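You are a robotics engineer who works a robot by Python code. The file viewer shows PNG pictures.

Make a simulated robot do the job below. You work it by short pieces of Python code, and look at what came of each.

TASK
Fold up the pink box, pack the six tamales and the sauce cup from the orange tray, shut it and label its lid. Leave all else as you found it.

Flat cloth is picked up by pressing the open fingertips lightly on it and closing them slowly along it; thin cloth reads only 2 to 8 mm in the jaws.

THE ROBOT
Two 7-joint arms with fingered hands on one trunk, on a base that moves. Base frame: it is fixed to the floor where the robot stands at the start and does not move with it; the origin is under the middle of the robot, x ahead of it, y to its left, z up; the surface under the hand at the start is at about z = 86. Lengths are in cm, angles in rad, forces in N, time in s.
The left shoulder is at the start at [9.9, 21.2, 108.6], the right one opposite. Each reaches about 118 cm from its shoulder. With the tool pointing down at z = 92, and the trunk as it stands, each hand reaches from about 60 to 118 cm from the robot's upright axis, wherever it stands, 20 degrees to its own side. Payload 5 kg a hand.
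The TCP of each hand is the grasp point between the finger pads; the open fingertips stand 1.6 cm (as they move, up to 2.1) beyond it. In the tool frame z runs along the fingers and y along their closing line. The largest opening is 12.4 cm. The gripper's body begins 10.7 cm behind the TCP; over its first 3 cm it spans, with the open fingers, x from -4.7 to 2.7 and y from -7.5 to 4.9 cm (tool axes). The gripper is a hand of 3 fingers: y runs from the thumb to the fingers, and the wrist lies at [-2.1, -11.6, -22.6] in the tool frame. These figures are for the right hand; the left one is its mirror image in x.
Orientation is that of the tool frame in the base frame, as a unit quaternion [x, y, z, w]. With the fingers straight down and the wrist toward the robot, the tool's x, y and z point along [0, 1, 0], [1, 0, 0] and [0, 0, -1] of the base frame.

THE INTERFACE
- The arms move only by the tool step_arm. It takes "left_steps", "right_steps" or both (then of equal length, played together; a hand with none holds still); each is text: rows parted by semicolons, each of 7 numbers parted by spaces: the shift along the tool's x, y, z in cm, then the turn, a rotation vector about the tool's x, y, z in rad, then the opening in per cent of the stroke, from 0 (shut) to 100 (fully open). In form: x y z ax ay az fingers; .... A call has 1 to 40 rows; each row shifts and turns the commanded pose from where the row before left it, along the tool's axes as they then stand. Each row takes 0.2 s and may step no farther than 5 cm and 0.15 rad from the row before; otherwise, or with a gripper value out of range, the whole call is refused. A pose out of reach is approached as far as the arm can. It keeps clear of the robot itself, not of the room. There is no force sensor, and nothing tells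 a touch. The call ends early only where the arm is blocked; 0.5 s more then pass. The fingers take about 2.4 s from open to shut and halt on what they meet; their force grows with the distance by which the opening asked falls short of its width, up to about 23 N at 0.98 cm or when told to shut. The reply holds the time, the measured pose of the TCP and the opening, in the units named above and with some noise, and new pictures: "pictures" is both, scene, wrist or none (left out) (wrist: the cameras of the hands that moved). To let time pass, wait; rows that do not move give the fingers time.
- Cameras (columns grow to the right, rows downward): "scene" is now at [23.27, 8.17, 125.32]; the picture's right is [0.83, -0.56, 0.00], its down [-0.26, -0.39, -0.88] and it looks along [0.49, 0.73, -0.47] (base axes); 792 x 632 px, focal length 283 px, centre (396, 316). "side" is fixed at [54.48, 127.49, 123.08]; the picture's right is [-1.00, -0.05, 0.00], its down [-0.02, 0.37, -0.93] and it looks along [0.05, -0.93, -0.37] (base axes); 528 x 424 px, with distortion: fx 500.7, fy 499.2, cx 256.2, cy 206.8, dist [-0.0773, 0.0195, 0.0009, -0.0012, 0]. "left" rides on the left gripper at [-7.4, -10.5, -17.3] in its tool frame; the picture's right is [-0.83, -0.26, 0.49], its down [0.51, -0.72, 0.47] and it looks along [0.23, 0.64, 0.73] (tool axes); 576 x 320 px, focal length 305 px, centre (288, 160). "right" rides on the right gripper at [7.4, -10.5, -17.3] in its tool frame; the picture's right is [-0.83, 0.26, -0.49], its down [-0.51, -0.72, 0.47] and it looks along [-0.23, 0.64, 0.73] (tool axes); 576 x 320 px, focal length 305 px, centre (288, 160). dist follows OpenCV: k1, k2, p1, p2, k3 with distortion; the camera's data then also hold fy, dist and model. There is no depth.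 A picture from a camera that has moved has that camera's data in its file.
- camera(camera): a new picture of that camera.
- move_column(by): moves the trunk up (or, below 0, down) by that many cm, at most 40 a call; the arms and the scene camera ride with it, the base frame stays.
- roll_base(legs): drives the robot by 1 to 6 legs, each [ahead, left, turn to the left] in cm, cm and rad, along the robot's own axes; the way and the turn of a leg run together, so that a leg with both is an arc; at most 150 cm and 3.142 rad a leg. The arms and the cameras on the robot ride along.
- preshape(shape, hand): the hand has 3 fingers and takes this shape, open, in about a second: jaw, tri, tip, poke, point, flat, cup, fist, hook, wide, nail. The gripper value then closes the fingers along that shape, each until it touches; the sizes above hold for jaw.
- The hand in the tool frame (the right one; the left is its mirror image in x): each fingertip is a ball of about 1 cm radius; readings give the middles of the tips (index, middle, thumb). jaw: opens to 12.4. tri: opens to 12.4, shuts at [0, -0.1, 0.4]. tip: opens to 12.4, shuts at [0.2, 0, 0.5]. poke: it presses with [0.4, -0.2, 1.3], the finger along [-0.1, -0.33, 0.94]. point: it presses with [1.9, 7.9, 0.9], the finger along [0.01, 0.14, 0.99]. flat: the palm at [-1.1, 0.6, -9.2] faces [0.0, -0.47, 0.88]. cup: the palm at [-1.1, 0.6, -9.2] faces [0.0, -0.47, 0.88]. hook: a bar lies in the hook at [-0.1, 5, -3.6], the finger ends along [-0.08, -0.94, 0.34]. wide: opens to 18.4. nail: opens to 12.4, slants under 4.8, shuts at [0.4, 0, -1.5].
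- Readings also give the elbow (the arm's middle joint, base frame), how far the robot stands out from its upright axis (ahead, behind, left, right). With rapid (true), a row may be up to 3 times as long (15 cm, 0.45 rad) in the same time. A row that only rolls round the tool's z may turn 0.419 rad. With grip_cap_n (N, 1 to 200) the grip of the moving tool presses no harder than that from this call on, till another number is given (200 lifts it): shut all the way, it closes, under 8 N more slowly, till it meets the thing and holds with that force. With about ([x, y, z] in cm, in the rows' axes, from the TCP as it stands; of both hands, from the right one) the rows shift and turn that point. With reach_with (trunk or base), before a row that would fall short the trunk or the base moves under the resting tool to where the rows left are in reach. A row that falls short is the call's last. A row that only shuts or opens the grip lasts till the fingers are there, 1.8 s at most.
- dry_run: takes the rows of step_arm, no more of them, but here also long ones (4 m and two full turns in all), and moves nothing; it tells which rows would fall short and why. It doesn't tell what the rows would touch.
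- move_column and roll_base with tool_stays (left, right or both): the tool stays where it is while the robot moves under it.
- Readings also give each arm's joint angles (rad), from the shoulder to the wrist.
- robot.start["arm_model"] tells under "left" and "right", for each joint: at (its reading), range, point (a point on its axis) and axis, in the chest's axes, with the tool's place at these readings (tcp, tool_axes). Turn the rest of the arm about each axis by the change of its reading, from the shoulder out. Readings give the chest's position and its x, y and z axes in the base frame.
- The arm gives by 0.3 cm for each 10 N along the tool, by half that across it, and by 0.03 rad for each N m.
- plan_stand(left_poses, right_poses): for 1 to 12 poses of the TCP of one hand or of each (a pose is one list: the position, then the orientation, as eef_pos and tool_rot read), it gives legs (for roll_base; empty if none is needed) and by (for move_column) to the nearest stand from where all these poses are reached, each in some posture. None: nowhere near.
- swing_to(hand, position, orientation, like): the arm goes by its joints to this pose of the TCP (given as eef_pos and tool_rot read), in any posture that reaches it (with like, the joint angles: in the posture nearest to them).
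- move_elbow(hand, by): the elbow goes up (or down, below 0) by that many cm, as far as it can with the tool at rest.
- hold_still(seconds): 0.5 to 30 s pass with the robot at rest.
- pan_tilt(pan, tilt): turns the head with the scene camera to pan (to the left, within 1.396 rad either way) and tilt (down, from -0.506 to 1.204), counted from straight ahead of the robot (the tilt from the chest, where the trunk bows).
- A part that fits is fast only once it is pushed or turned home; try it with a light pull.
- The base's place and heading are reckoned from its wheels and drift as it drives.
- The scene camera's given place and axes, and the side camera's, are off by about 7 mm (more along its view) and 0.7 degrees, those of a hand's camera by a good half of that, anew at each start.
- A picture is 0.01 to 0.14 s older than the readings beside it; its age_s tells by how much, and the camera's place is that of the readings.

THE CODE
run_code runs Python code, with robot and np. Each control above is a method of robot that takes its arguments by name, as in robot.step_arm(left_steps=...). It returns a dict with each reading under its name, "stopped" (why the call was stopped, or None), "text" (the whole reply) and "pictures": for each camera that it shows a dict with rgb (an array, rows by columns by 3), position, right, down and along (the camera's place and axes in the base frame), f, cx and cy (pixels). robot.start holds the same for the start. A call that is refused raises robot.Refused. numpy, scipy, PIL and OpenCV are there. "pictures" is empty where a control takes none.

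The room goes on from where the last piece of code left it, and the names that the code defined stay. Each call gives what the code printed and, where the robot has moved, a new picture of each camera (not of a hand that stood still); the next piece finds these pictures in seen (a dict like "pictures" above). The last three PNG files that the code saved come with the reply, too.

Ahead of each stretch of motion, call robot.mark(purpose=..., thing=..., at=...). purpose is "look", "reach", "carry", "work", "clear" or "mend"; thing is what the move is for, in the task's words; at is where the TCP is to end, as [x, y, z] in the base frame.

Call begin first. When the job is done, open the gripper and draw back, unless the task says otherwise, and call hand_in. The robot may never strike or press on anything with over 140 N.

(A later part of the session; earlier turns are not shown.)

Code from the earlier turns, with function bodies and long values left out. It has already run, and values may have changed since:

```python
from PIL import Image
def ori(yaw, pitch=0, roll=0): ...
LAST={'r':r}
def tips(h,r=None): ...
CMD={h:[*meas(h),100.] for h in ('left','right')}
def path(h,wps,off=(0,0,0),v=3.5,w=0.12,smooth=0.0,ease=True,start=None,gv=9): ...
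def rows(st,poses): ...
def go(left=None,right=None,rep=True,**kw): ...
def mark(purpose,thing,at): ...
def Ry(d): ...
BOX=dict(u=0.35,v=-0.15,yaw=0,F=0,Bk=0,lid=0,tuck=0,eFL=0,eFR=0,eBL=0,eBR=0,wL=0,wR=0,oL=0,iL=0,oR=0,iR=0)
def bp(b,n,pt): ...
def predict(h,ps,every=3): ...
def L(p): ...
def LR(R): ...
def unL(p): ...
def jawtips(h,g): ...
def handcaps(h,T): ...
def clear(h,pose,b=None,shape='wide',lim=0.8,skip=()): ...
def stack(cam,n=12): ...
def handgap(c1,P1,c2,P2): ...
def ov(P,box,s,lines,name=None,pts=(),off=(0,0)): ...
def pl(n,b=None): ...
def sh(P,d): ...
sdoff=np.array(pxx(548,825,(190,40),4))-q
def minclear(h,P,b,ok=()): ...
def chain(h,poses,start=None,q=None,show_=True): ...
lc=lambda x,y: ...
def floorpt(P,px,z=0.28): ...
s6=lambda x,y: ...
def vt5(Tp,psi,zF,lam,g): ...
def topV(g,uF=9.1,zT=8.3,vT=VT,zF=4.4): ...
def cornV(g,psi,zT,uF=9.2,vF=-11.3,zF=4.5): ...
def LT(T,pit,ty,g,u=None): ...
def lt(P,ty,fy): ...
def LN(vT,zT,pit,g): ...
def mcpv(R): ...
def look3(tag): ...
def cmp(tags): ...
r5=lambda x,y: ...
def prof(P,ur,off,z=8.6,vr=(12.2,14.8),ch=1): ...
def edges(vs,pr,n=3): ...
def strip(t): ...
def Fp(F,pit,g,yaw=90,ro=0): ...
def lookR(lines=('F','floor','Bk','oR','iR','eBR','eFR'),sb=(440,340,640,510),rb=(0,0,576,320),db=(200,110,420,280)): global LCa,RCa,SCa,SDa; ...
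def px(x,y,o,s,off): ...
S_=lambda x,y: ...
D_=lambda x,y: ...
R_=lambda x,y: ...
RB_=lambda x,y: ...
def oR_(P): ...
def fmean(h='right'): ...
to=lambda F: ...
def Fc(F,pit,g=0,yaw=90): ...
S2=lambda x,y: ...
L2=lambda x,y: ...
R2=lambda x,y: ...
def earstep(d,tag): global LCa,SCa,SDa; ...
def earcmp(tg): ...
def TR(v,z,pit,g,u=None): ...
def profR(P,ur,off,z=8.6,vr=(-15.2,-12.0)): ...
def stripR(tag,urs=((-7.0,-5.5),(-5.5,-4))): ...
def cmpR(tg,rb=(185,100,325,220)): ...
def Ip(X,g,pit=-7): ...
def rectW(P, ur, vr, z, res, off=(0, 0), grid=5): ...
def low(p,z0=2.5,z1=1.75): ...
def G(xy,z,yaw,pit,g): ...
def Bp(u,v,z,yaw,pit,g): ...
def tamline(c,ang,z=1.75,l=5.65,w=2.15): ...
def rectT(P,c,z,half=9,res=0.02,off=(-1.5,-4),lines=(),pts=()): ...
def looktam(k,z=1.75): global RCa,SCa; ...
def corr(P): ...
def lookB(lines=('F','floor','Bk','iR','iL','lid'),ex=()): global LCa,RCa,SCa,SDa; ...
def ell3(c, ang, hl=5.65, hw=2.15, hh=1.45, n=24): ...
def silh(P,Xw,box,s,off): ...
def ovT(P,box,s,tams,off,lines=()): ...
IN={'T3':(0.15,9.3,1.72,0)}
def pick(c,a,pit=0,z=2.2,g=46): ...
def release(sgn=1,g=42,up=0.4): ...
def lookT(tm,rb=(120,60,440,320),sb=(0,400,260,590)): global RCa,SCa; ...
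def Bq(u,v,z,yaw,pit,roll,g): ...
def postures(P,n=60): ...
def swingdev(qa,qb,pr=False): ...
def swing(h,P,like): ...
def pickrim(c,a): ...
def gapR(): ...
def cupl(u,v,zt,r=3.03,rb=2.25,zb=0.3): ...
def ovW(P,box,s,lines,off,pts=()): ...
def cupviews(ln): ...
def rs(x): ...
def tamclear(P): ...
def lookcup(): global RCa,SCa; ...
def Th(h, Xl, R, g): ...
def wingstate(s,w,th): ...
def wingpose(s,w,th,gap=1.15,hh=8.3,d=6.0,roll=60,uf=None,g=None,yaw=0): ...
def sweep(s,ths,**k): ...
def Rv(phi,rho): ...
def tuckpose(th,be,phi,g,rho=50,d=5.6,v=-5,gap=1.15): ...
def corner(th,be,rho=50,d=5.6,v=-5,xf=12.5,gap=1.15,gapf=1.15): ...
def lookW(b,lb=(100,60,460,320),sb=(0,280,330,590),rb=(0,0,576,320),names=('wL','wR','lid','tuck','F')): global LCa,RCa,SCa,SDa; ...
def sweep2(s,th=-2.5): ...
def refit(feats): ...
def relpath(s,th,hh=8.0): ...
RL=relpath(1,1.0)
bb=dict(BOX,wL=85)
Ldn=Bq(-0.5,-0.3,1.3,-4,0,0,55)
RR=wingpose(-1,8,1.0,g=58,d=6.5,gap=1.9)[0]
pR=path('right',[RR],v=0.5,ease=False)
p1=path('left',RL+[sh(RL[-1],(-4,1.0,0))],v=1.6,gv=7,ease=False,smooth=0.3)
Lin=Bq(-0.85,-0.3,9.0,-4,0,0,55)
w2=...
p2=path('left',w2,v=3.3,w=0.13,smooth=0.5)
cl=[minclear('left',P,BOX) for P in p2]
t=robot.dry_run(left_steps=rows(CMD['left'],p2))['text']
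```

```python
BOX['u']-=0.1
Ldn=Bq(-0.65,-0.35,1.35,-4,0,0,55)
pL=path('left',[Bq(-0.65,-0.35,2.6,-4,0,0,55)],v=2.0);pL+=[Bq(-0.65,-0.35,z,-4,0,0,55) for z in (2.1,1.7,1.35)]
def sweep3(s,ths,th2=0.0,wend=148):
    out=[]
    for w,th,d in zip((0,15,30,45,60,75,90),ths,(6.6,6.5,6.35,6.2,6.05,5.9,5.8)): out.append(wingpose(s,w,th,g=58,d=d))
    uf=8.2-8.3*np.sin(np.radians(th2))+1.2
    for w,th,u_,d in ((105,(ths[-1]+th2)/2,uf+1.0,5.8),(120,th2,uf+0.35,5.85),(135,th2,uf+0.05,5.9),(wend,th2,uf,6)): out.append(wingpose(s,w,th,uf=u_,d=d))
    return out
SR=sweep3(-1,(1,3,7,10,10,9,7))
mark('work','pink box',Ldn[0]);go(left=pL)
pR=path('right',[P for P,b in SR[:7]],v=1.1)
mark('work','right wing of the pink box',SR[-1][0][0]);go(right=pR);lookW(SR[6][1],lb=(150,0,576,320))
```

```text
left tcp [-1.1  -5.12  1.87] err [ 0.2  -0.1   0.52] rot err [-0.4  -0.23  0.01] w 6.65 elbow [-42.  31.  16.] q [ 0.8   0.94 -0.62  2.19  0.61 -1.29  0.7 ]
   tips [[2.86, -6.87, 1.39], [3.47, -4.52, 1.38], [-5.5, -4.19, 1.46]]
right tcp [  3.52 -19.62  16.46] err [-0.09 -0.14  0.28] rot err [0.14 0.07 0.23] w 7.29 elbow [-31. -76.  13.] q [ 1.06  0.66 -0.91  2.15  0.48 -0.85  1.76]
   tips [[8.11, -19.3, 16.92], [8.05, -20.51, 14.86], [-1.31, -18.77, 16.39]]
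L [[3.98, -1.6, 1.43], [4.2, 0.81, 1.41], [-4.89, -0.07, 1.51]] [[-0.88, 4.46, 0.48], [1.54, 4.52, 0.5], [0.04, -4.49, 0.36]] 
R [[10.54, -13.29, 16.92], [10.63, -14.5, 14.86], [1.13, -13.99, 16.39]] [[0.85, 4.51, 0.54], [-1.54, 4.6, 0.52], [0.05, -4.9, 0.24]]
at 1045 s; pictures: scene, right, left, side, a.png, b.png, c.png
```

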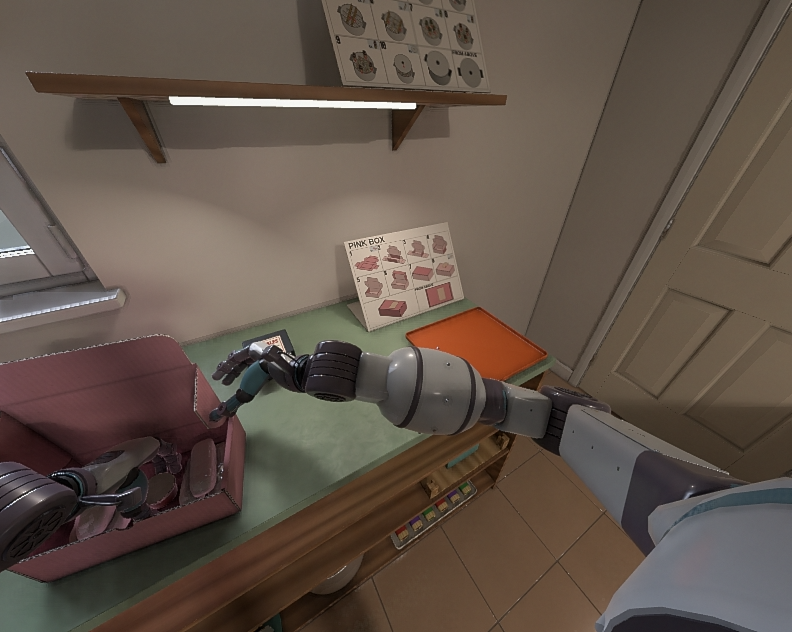

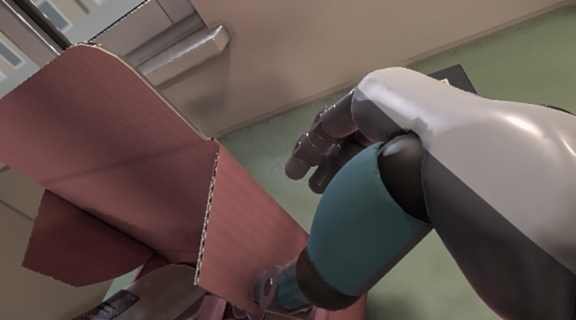

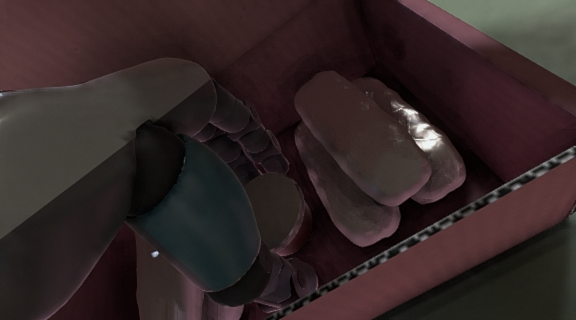

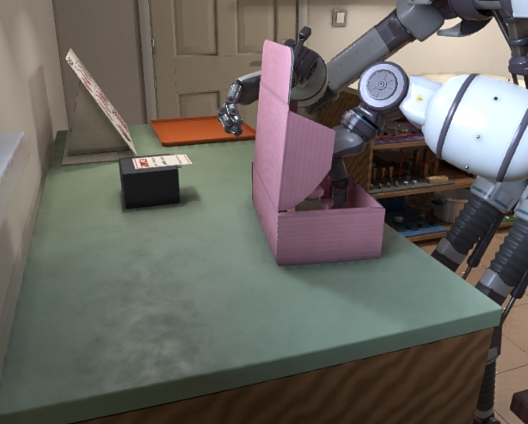

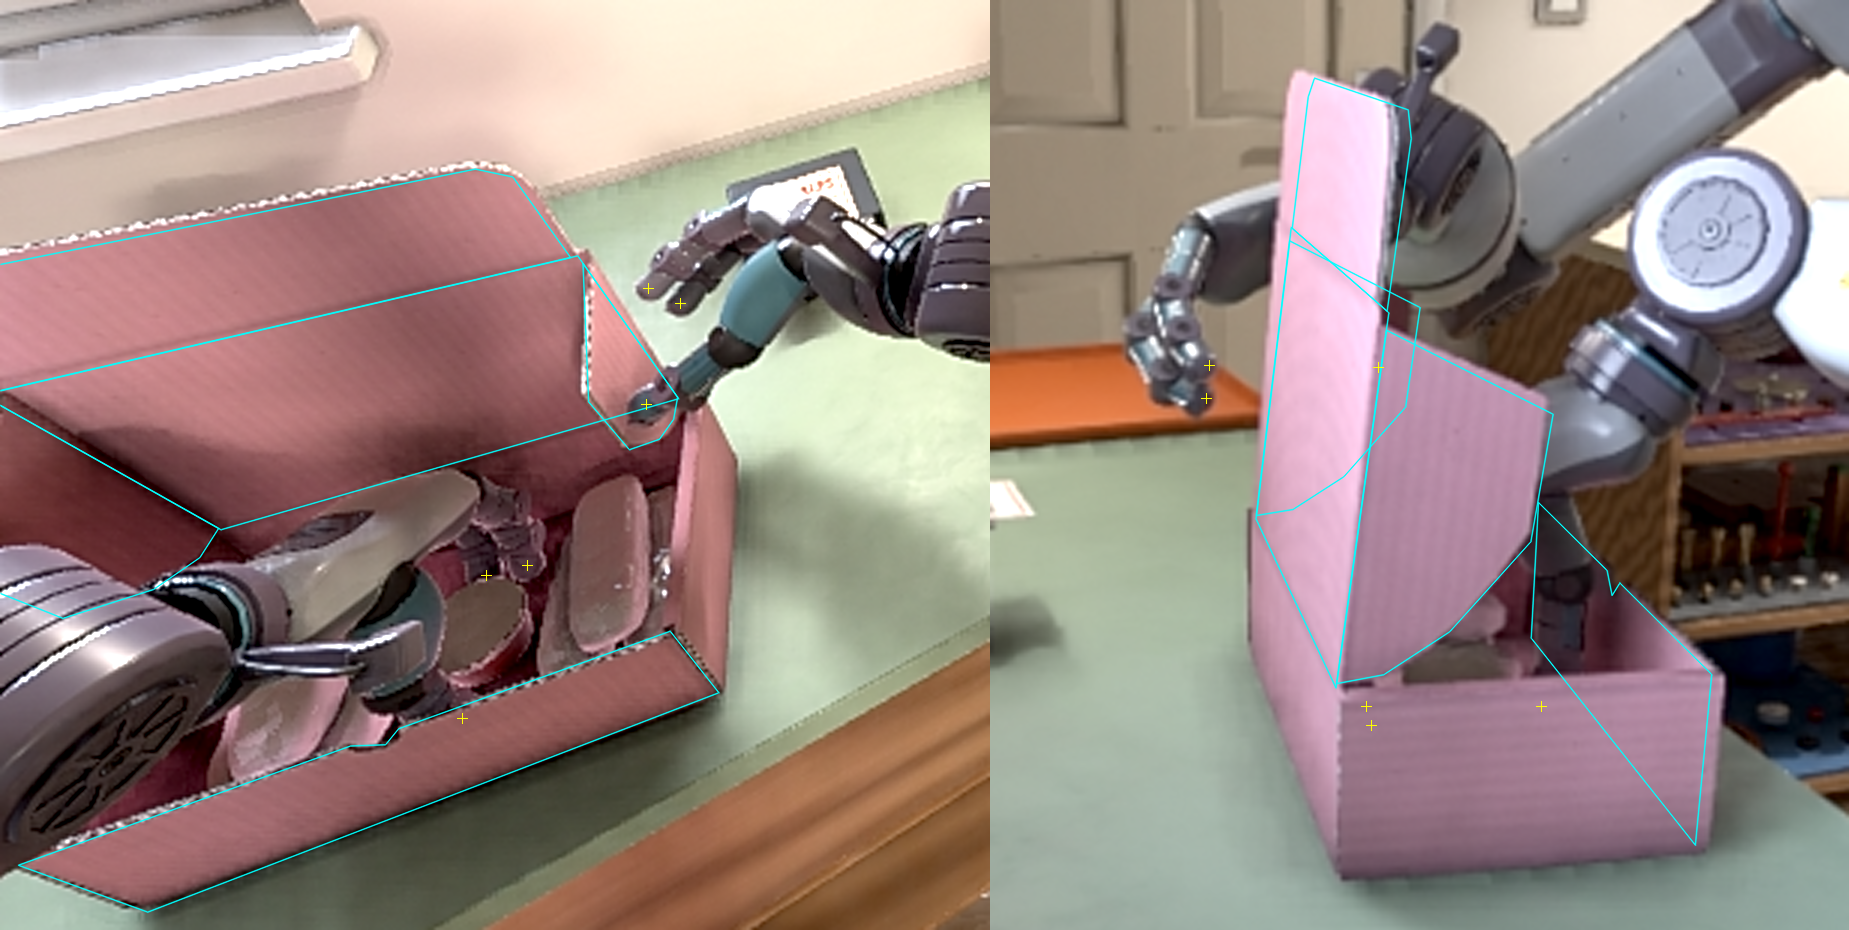

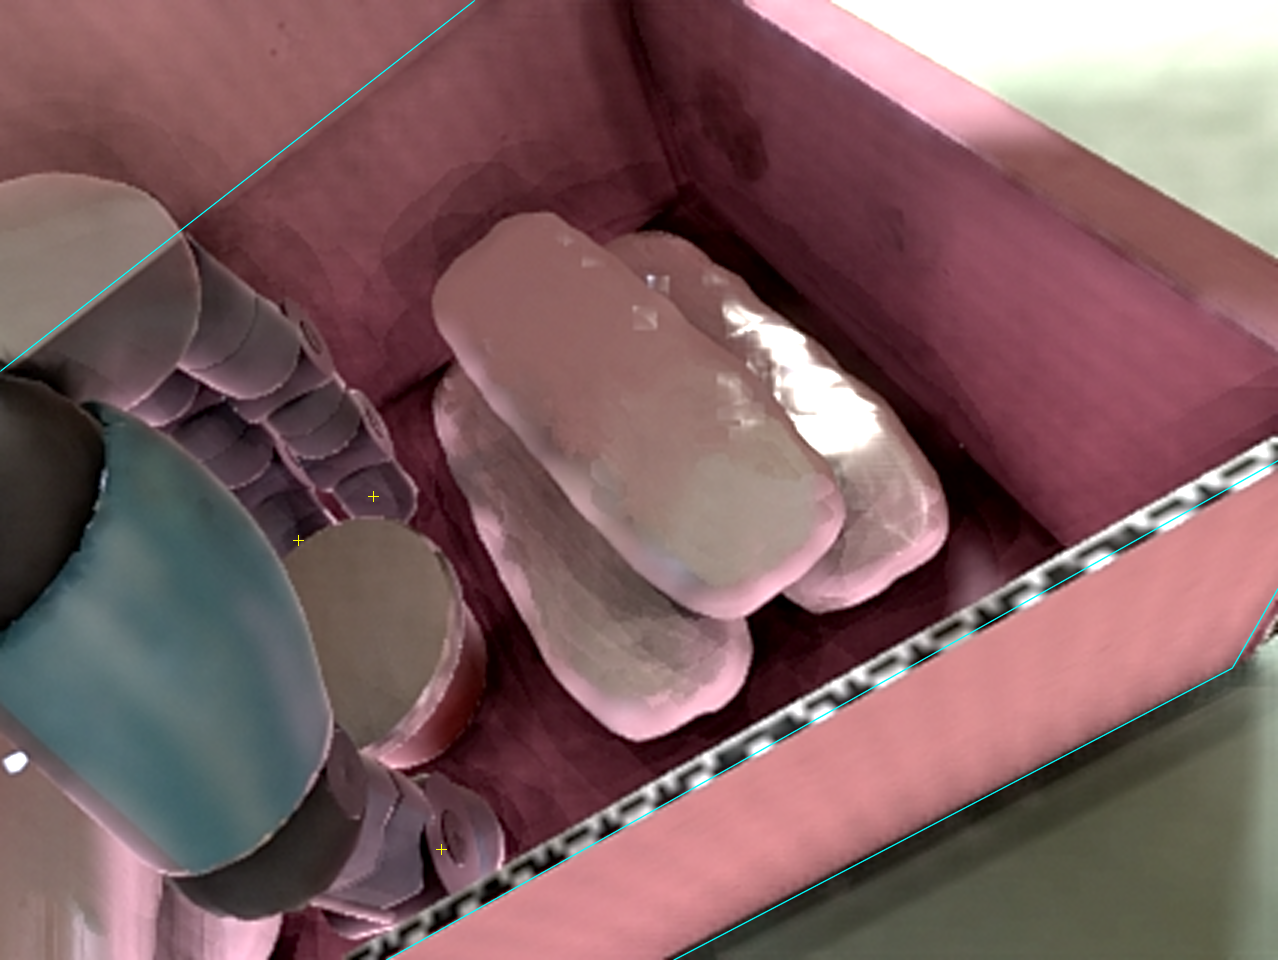

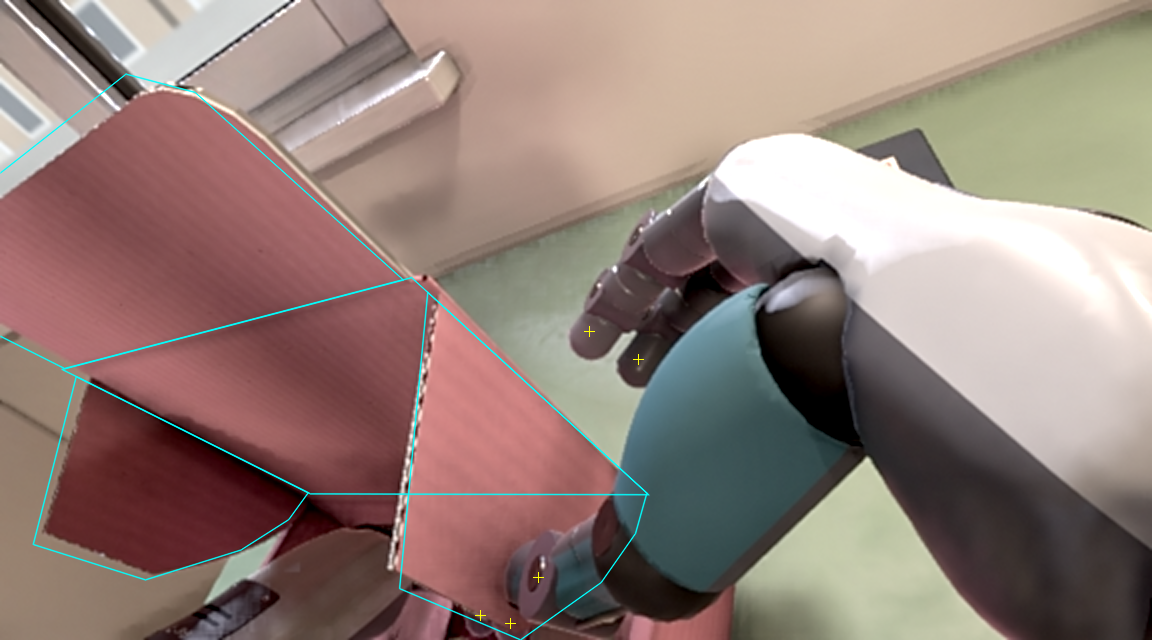

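```python
BOX.update(lid=5,wR=90)
S2=[wingpose(-1,w,th,uf=u_,d=d,hh=hh,roll=ro) for w,th,u_,d,hh,ro in ((105,3,10.3,5.8,9.1,63),(120,0,9.75,5.85,9.8,66),(135,0,9.45,5.9,10.4,69),(147,0,9.4,6,10.7,71))]
for P,b in S2: print(unL(P[0]).round(1),round(P[2]),clear('right',P,b,shape='jaw',lim=0.6))
print(clear('right',S2[-1][0],dict(S2[-1][1],tuck=112),shape='jaw',lim=2.0))
print(chain('right',[P for P,b in S2])[-1])
def RvL(phi,rho): return Ry(-phi)@ori(0,0,-rho)
def tuckL(th,be,phi,g,rho=35,d=5.6,v=-2,gap=1.15):
    b=dict(BOX,lid=th,tuck=be);return Th('left',unL(bp(b,'tuck',(d,v,-gap))),RvL(phi,rho),g),b
def cornerL(th,be,rho=35,d=5.6,v=-2,xf=12.8,gap=1.15,gapf=1.55):
    b=dict(BOX,lid=th,tuck=be);X=unL(bp(b,'tuck',(d,v,-gap)));F=unL(bp(b,'lid',(xf,v,-gapf)));D=F-X
    return Th('left',X,RvL(np.degrees(np.arctan2(D[2],D[0])),rho),(np.linalg.norm(D)-2.1)/12.3*100),b
BOX['wR']=147;BOX['lid']=0
RCp=handcaps('right',jawtips('right',S2[-1][0][2]))
for rho in (25,40):
    TP=[tuckL(0,0,-15,60,rho,gap=2.8,d=6.4),tuckL(0,45,-15,60,rho,d=6.2),tuckL(0,80,-18,58,rho),cornerL(0,108,rho),cornerL(30,108,rho),cornerL(65,108,rho)]
    pre=[Bq(-0.8,0,13,-4,0,0,55),Bq(-3,0,30,0,0,-rho*0.6,55),[L((6,-2,36)),LR(RvL(-10,rho)),60]]
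    o=chain('left',pre+[P for P,b in TP]);print('rho',rho,o[1],o[2])
    for (P,b),x in zip(TP,o[3:]): print(unL(P[0]).round(0),round(P[2]),x,clear('left',P,b,shape='jaw',lim=0.3),handgap(handcaps('left',jawtips('left',P[2])),P,RCp,S2[-1][0]))
```

```text
[  6.1 -12.5  17.4] 52 {'th2-wR': 0.01}
[  6.2 -11.   18.4] 41 {'f0-lid': 0.41, 'f1-lid': 0.41, 'th2-wR': 0.01}
[ 6.4 -9.6 19. ] 34 {'f0-lid': 0.11, 'f1-lid': 0.11, 'th2-wR': 0.01}
[ 6.7 -8.5 19.3] 27 {'f0-lid': 0.06, 'f1-lid': 0.06, 'th2-wR': 0.01}
{'f0-lid': 0.06, 'f1-lid': 0.06, 'th0-tuck': -0.38, 'th1-tuck': 0.02, 'th1-wR': 1.63, 'th2-tuck': 1.23, 'th2-wR': 0.01}
(np.float64(0.43), np.float64(0.0), [1.02, 0.52, -0.87, 2.08, 0.39, -0.75, 1.83], [[-15.0, -46.0, 19.0], [-30.0, -70.0, 9.0], [-9.0, -34.0, 25.0]])
rho 25 (np.float64(0.22), np.float64(0.0), [1.14, 0.99, -0.32, 2.28, 1.21, -1.61, 0.85], [[-20.0, 14.0, 43.0], [-36.0, 33.0, 25.0], [-14.0, 5.0, 51.0]]) (np.float64(0.26), np.float64(0.0), [1.41, 0.77, -0.42, 1.93, 1.32, -1.75, 0.87], [[-8.0, 12.0, 47.0], [-25.0, 26.0, 26.0], [-1.0, 5.0, 57.0]])
[16. -2. 30.] 60 (np.float64(0.27), np.float64(0.0), [1.46, 0.65, -0.54, 1.63, 1.23, -1.7, 0.72], [[1.0, 10.0, 43.0], [-21.0, 21.0, 26.0], [10.0, 4.0, 52.0]]) {} (10.49, 'th2/f0')
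[ 9. -2. 29.] 60 (np.float64(0.3), np.float64(0.0), [1.35, 0.74, -0.49, 1.82, 1.27, -1.71, 0.8], [[-4.0, 11.0, 42.0], [-25.0, 25.0, 24.0], [4.0, 4.0, 51.0]]) {'th2-tuck': 0.01} (8.04, 'f0/f0')
[ 7. -2. 25.] 58 (np.float64(0.3), np.float64(0.0), [1.29, 0.76, -0.49, 1.86, 1.29, -1.71, 0.82], [[-5.0, 12.0, 39.0], [-27.0, 26.0, 23.0], [3.0, 4.0, 48.0]]) {'th2-tuck': 0.01} (4.85, 'f0/f0')
[ 6. -2. 23.] 45 (np.float64(0.32), np.float64(0.0), [1.25, 0.78, -0.49, 1.88, 1.28, -1.69, 0.82], [[-6.0, 12.0, 37.0], [-28.0, 26.0, 21.0], [3.0, 5.0, 45.0]]) {'f1-lid': 0.16, 'th2-tuck': 0.01} (3.26, 'f0/f0')
[-1. -2. 20.] 45 (np.float64(0.21), np.float64(0.0), [0.71, 0.96, -0.19, 2.3, 1.02, -1.17, 0.77], [[-23.0, 16.0, 30.0], [-45.0, 33.0, 17.0], [-15.0, 7.0, 37.0]]) {'f1-lid': 0.16, 'th2-tuck': 0.01} (3.61, 'f0/th2')
[-6. -2. 13.] 45 (np.float64(0.11), np.float64(0.0), [0.02, 0.78, 0.06, 2.38, 0.64, -0.34, 0.43], [[-39.0, 15.0, 15.0], [-66.0, 28.0, 10.0], [-27.0, 8.0, 18.0]]) {'f1-lid': 0.16, 'th2-tuck': 0.01} (7.49, 'f0/th2')
rho 40 (np.float64(0.23), np.float64(0.0), [1.03, 1.02, -0.23, 2.26, 1.3, -1.48, 0.86], [[-21.0, 17.0, 41.0], [-38.0, 34.0, 24.0], [-14.0, 8.0, 50.0]]) (np.float64(0.37), np.float64(0.0), [1.28, 0.81, -0.32, 1.92, 1.44, -1.58, 0.93], [[-9.0, 16.0, 44.0], [-28.0, 28.0, 23.0], [-1.0, 10.0, 54.0]])
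[16. -2. 30.] 60 (np.float64(0.43), np.float64(0.0), [1.35, 0.68, -0.44, 1.63, 1.36, -1.56, 0.79], [[-0.0, 14.0, 40.0], [-24.0, 23.0, 23.0], [10.0, 8.0, 48.0]]) {} (10.49, 'th2/f0')
[ 9. -2. 29.] 60 (np.float64(0.45), np.float64(0.0), [1.23, 0.77, -0.38, 1.82, 1.4, -1.55, 0.87], [[-6.0, 15.0, 38.0], [-28.0, 26.0, 21.0], [4.0, 9.0, 47.0]]) {'th2-tuck': 0.01} (8.19, 'f1/f0')
[ 7. -2. 25.] 58 (np.float64(0.46), np.float64(0.0), [1.17, 0.79, -0.38, 1.85, 1.42, -1.55, 0.88], [[-7.0, 16.0, 36.0], [-30.0, 27.0, 20.0], [3.0, 9.0, 44.0]]) {'th2-tuck': 0.01} (5.05, 'f0/f0')
[ 6. -2. 23.] 45 (np.float64(0.48), np.float64(0.0), [1.12, 0.81, -0.38, 1.86, 1.41, -1.53, 0.88], [[-8.0, 16.0, 34.0], [-32.0, 27.0, 19.0], [2.0, 9.0, 42.0]]) {'f1-lid': 0.05, 'th2-tuck': 0.01} (3.42, 'f0/f0')
[-1. -2. 20.] 45 (np.float64(0.29), np.float64(0.0), [0.57, 0.88, -0.03, 2.22, 1.25, -1.04, 0.64], [[-24.0, 18.0, 27.0], [-48.0, 31.0, 13.0], [-14.0, 11.0, 33.0]]) {'f1-lid': 0.05, 'th2-tuck': 0.01} (3.75, 'f0/th2')
[-6. -2. 13.] 45 (np.float64(0.23), np.float64(0.01), [0.08, 0.59, 0.19, 2.24, 1.59, -0.54, -0.4], [[-36.0, 16.0, 11.0], [-65.0, 21.0, 4.0], [-24.0, 13.0, 16.0]]) {'f1-lid': 0.05, 'th2-tuck': 0.01} (7.59, 'f0/th2')
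at 1045 s; pictures: none, as the robot has not moved
```

```python
S2=[wingpose(-1,w,th,uf=u_,d=d,hh=hh,roll=ro) for w,th,u_,d,hh,ro in ((105,3,10.3,5.8,8.9,64),(120,0,9.75,5.85,9.4,68),(135,0,9.45,5.9,9.8,71),(147,0,9.4,6,10.1,74))]
print(clear('right',S2[-1][0],dict(S2[-1][1],tuck=110),shape='jaw',lim=2.0))
ps=path('right',[P for P,b in S2],v=0.9,gv=5)
t=robot.dry_run(right_steps=rows(CMD['right'],ps))['text'];print(t)
if 'every row' in t:
    go(right=ps+[ps[-1]]);lookW(BOX,lb=(150,0,576,320))
```

```text
{'f0-lid': 0.06, 'f1-lid': 0.06, 'th0-tuck': 0.57, 'th1-tuck': 1.04, 'th1-wR': 1.65, 'th2-wR': 0.01}
every row is in reach
right fingertips at the last pose, as now bent (base frame): [[62.8, 37.8, 105.5], [63.0, 37.2, 103.2], [53.6, 35.6, 104.7]]
right tcp [  4.84 -14.11  18.78] err [-0.12 -0.02  0.12] rot err [-0.02 -0.09 -0.13] w 3.18 elbow [-31. -70.   8.] q [ 0.98  0.52 -0.85  2.07  0.36 -0.69  1.85]
   tips [[7.12, -13.77, 19.56], [7.36, -14.46, 17.21], [2.83, -13.61, 18.81]]
L [[3.97, -1.57, 1.42], [3.99, 0.82, 1.38], [-4.89, -0.03, 1.5]] [[-0.88, 4.46, 0.48], [1.51, 4.31, 0.52], [0.04, -4.49, 0.36]] 
R [[8.84, -7.93, 19.56], [9.16, -8.59, 17.21], [4.56, -8.33, 18.81]] [[0.92, 2.22, 0.4], [-1.52, 2.54, 0.42], [0.09, -2.06, 0.21]]
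at 1049 s; pictures: scene, right, side, a.png, b.png, c.png
```

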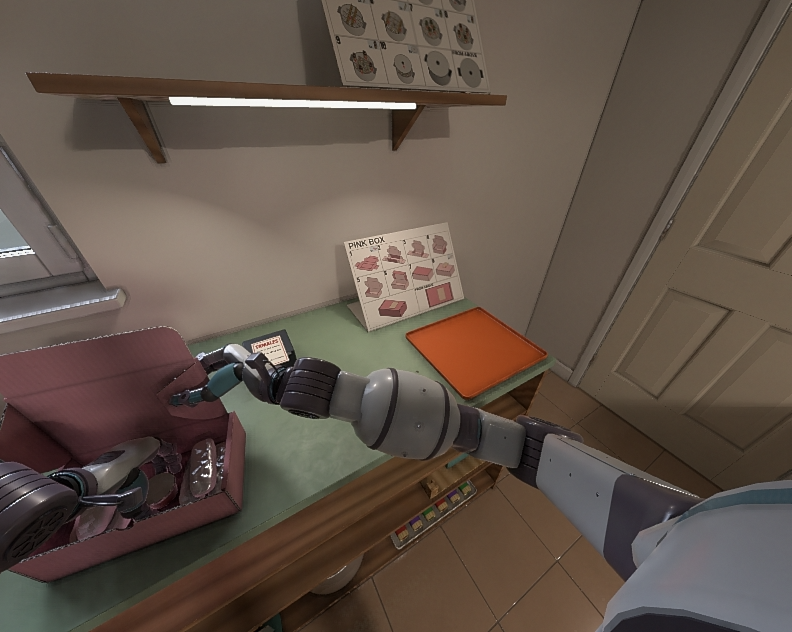

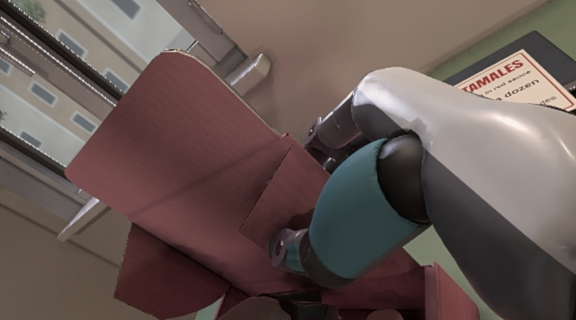

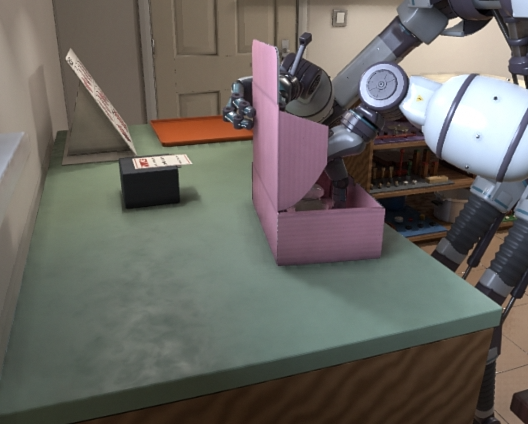

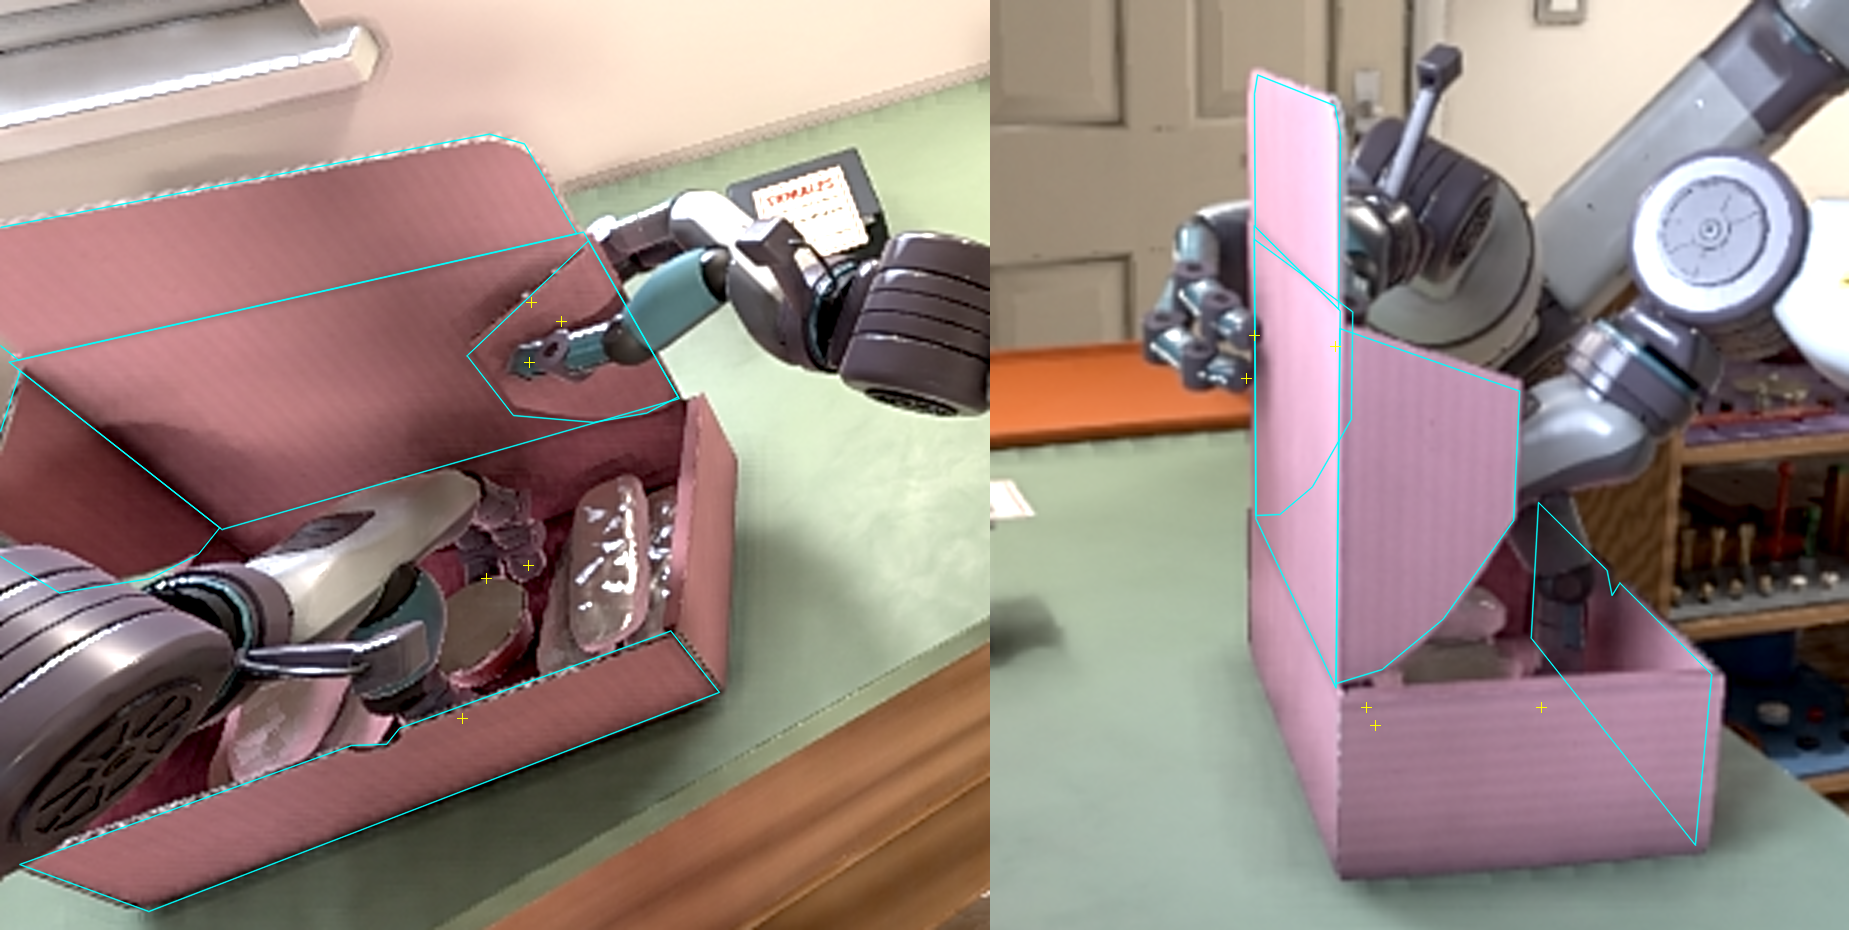

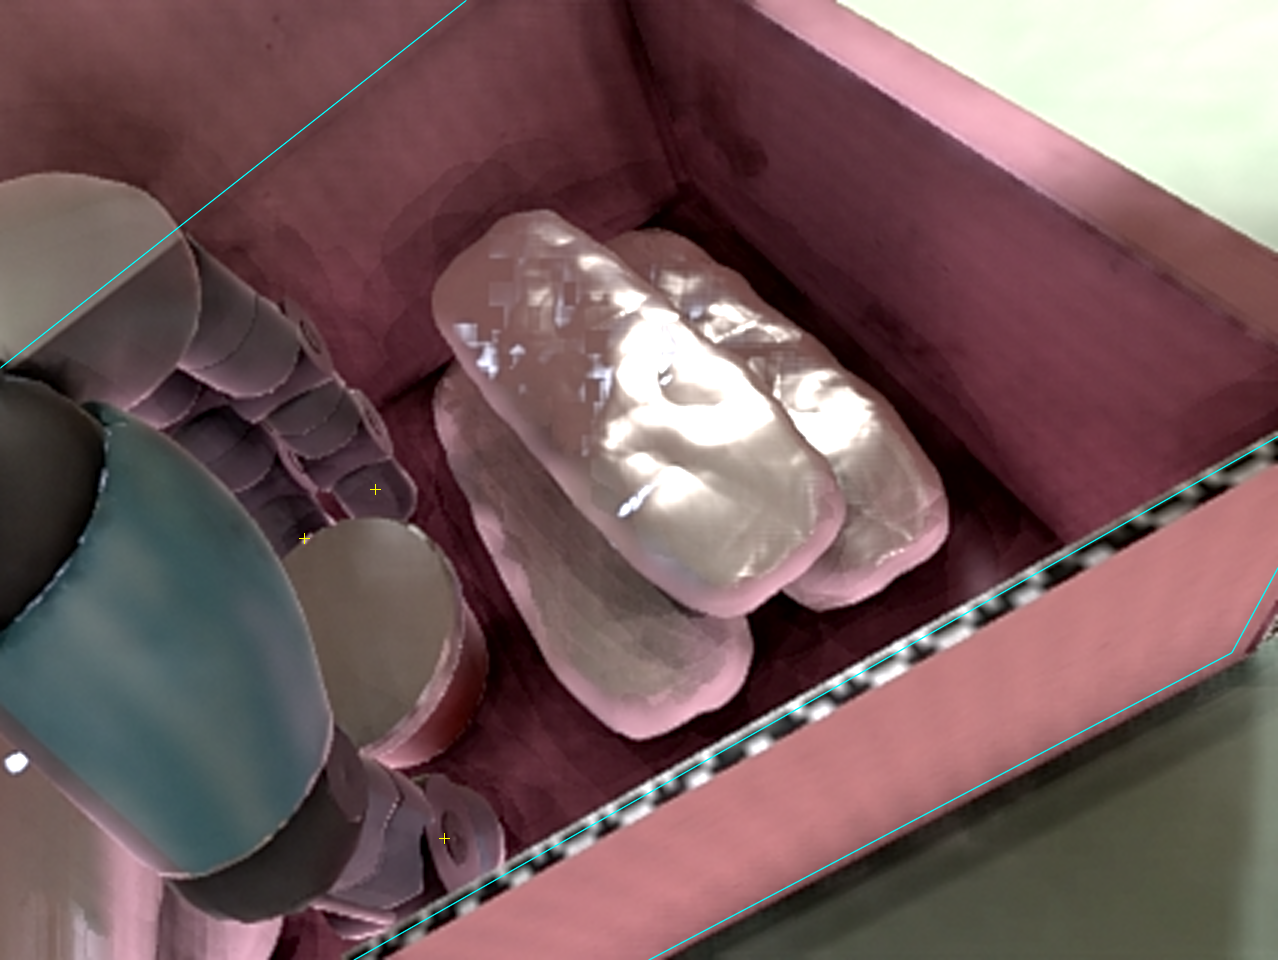

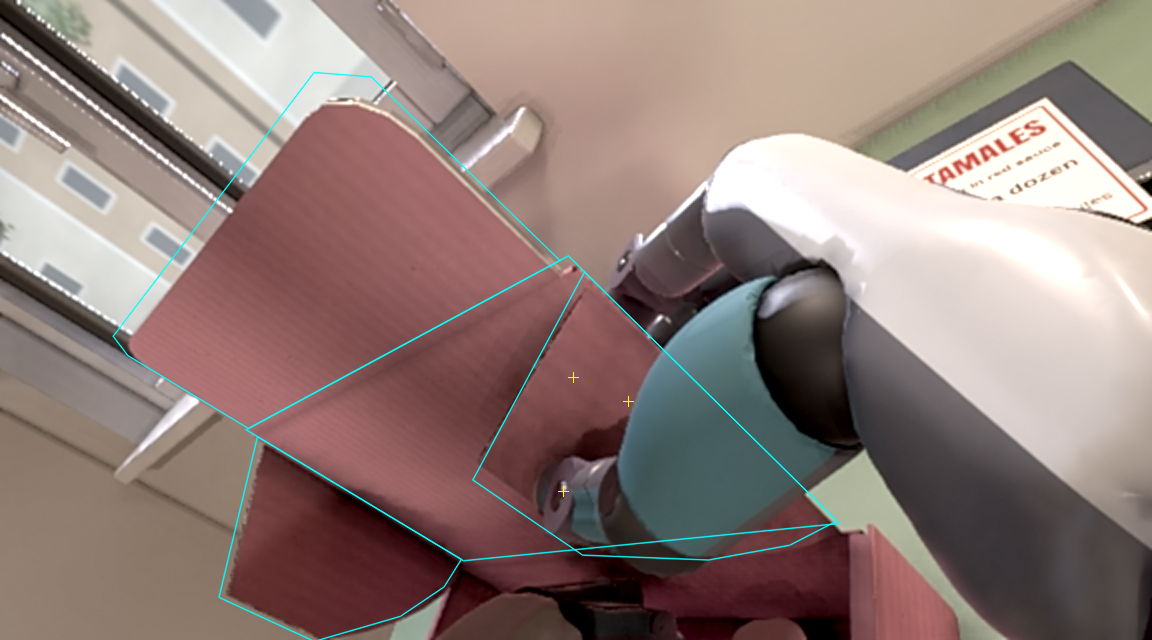

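```python
BOX.update(wR=151,lid=0)
RHO=40
TS0=tuckL(0,0,-15,58,RHO,gap=2.9,d=5.9)[0]
P0=CMD['left']
wps=[sh(P0,(-0.1,0,3.0)),Bq(-0.9,-0.3,7.5,-4,0,0,55),Bq(-1.4,-0.2,12,-4,0,0,55),Bq(-3.2,0,22,-2,0,-15,55),[L((-1.2,-1,32.5)),LR(RvL(3,30)),55],[L((5,-2,35)),LR(RvL(0,38)),55],[L((14.8,-2,34)),LR(RvL(-10,RHO)),58],TS0]
pL=path('left',wps,v=3.5,w=0.12,smooth=0.5)
pL=[[p,R,55 if unL(p)[0]<3 else 58] for p,R,g in pL]
RCp=handcaps('right',np.array(LAST['r']['right_fingertips']))
cl=[minclear('left',P,BOX,ok=('th2-f','th2-t','f0-fl','f1-fl','f0-ta','f1-ta')) for P in pL];print(cl)
print([handgap(handcaps('left',jawtips('left',P[2])),P,RCp,CMD['right'])[0] for P in pL]);predict('left',pL,4)
t=robot.dry_run(left_steps=rows(CMD['left'],pL))['text'];print(t)
```

```text
[(0.15, 'th0-F'), (0.39, 'f1-lid'), (0.6, 'f1-lid'), (0.96, 'f1-lid'), (1.47, 'f1-lid'), (2.05, 'f1-lid'), (2.52, 'f1-lid'), (2.41, 'f1-tuck'), (1.89, 'f1-tuck'), (1.66, 'f1-tuck'), (1.65, 'f1-tuck'), (-0.12, 'f1-tuck'), (1.68, 'f1-tuck'), (4, None), (2.82, 'th1-tuck'), (2.08, 'th1-tuck'), (1.48, 'th1-tuck'), (1.6, 'th1-tuck')]
[6.73, 5.54, 4.84, 4.77, 5.04, 5.49, 6.13, 7.36, 9.32, 11.77, 13.23, 13.36, 13.57, 13.73, 14.07, 12.96, 11.41, 10.59]
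0 [-1.3 -5.   2.5] [ 0.81  0.94 -0.62  2.2   0.63 -1.31  0.7 ] e 0.00 m 0.31 bulb,elb,wr [-21.  10.  22.] [-42.  31.  16.] [-12.  -1.  25.]
4 [-2.5 -4.7 14.6] [ 0.94  0.98 -0.5   2.29  0.87 -1.46  0.73] e 0.00 m 0.22 bulb,elb,wr [-21.  12.  31.] [-39.  33.  20.] [-13.   1.  37.]
8 [-2.8 -5.  27.5] [ 0.99  1.02 -0.26  2.26  1.24 -1.42  0.83] e 0.00 m 0.25 bulb,elb,wr [-21.  16.  39.] [-39.  34.  23.] [-13.   7.  47.]
12 [ 5.3 -7.5 34.8] [ 1.2   0.85 -0.29  2.    1.37 -1.44  0.86] e 0.00 m 0.51 bulb,elb,wr [-12.  16.  42.] [-31.  29.  22.] [-4.  9. 51.]
16 [14.5 -8.6 30.6] [ 1.35  0.7  -0.45  1.65  1.37 -1.55  0.8 ] e 0.00 m 0.46 bulb,elb,wr [-1. 14. 40.] [-24.  23.  23.] [ 9.  8. 49.]
17 [14.7 -8.5 29.4] [ 1.35  0.69 -0.45  1.63  1.37 -1.55  0.79] e 0.00 m 0.46 bulb,elb,wr [-0. 14. 39.] [-24.  23.  23.] [10.  8. 48.]
every row is in reach
left fingertips at the last pose, as now bent (base frame): [[70.4, 44.5, 114.6], [69.5, 46.3, 113.0], [61.6, 43.5, 116.4]]
at 1049 s; pictures: scene, side
```

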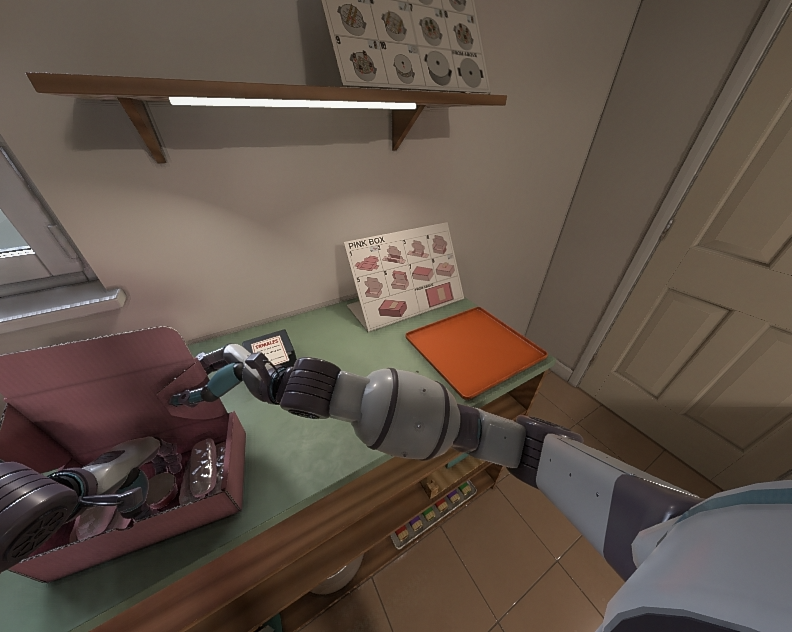

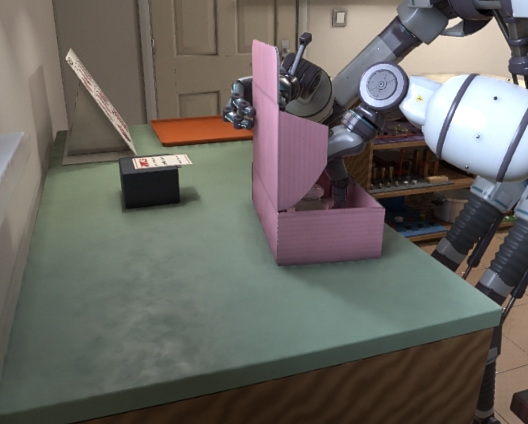

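```python
wps=[sh(P0,(-0.1,0,3.0)),Bq(-0.9,-0.3,7.5,-4,0,0,55),Bq(-1.4,-0.2,12,-4,0,0,55),Bq(-3.4,0,22,-2,0,-15,55),[L((-2,-1,33.5)),LR(RvL(5,30)),55],[L((3.5,-2,36.2)),LR(RvL(2,38)),55],[L((14.6,-2,35)),LR(RvL(-10,RHO)),58],TS0]
pL=path('left',wps,v=3.5,w=0.12,smooth=0.5)
pL=[[p,R,55 if unL(p)[0]<3 else 58] for p,R,g in pL]
fine=path('left',pL,v=0.8,ease=False,gv=100)
cl=[minclear('left',P,BOX) for P in fine if P[0][2]>14];print(min(cl))
t=robot.dry_run(left_steps=rows(CMD['left'],pL))['text'];print(t)
if 'every row' in t and min(cl)[0]>0.9:
    mark('reach','tuck flap of the pink box',TS0[0]);go(left=pL);lookW(BOX,lb=(150,0,576,320))
```

```text
(1.25, 'th2-tuck')
every row is in reach
left fingertips at the last pose, as now bent (base frame): [[70.4, 44.5, 114.5], [69.5, 46.3, 113.0], [61.7, 43.5, 116.3]]
left tcp [14.75 -8.72 29.48] err [ 0.04 -0.2   0.04] rot err [-0.17 -0.18  0.08] w 7.1 elbow [-24.  24.  23.] q [ 1.35  0.7  -0.47  1.64  1.38 -1.53  0.8 ]
   tips [[19.01, -10.32, 28.53], [18.9, -8.32, 26.91], [10.27, -8.35, 30.28]]
L [[20.18, -2.97, 28.53], [19.81, -1.01, 26.91], [11.25, -2.15, 30.28]] [[-0.93, 4.53, 0.51], [1.64, 4.58, 0.51], [0.08, -4.55, 0.42]] 
R [[9.01, -7.79, 19.52], [9.39, -8.42, 17.18], [4.31, -8.21, 18.67]] [[0.94, 2.24, 0.52], [-1.48, 2.62, 0.56], [0.0, -2.46, 0.34]]
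at 1053 s; pictures: scene, left, side, a.png, b.png, c.png
```

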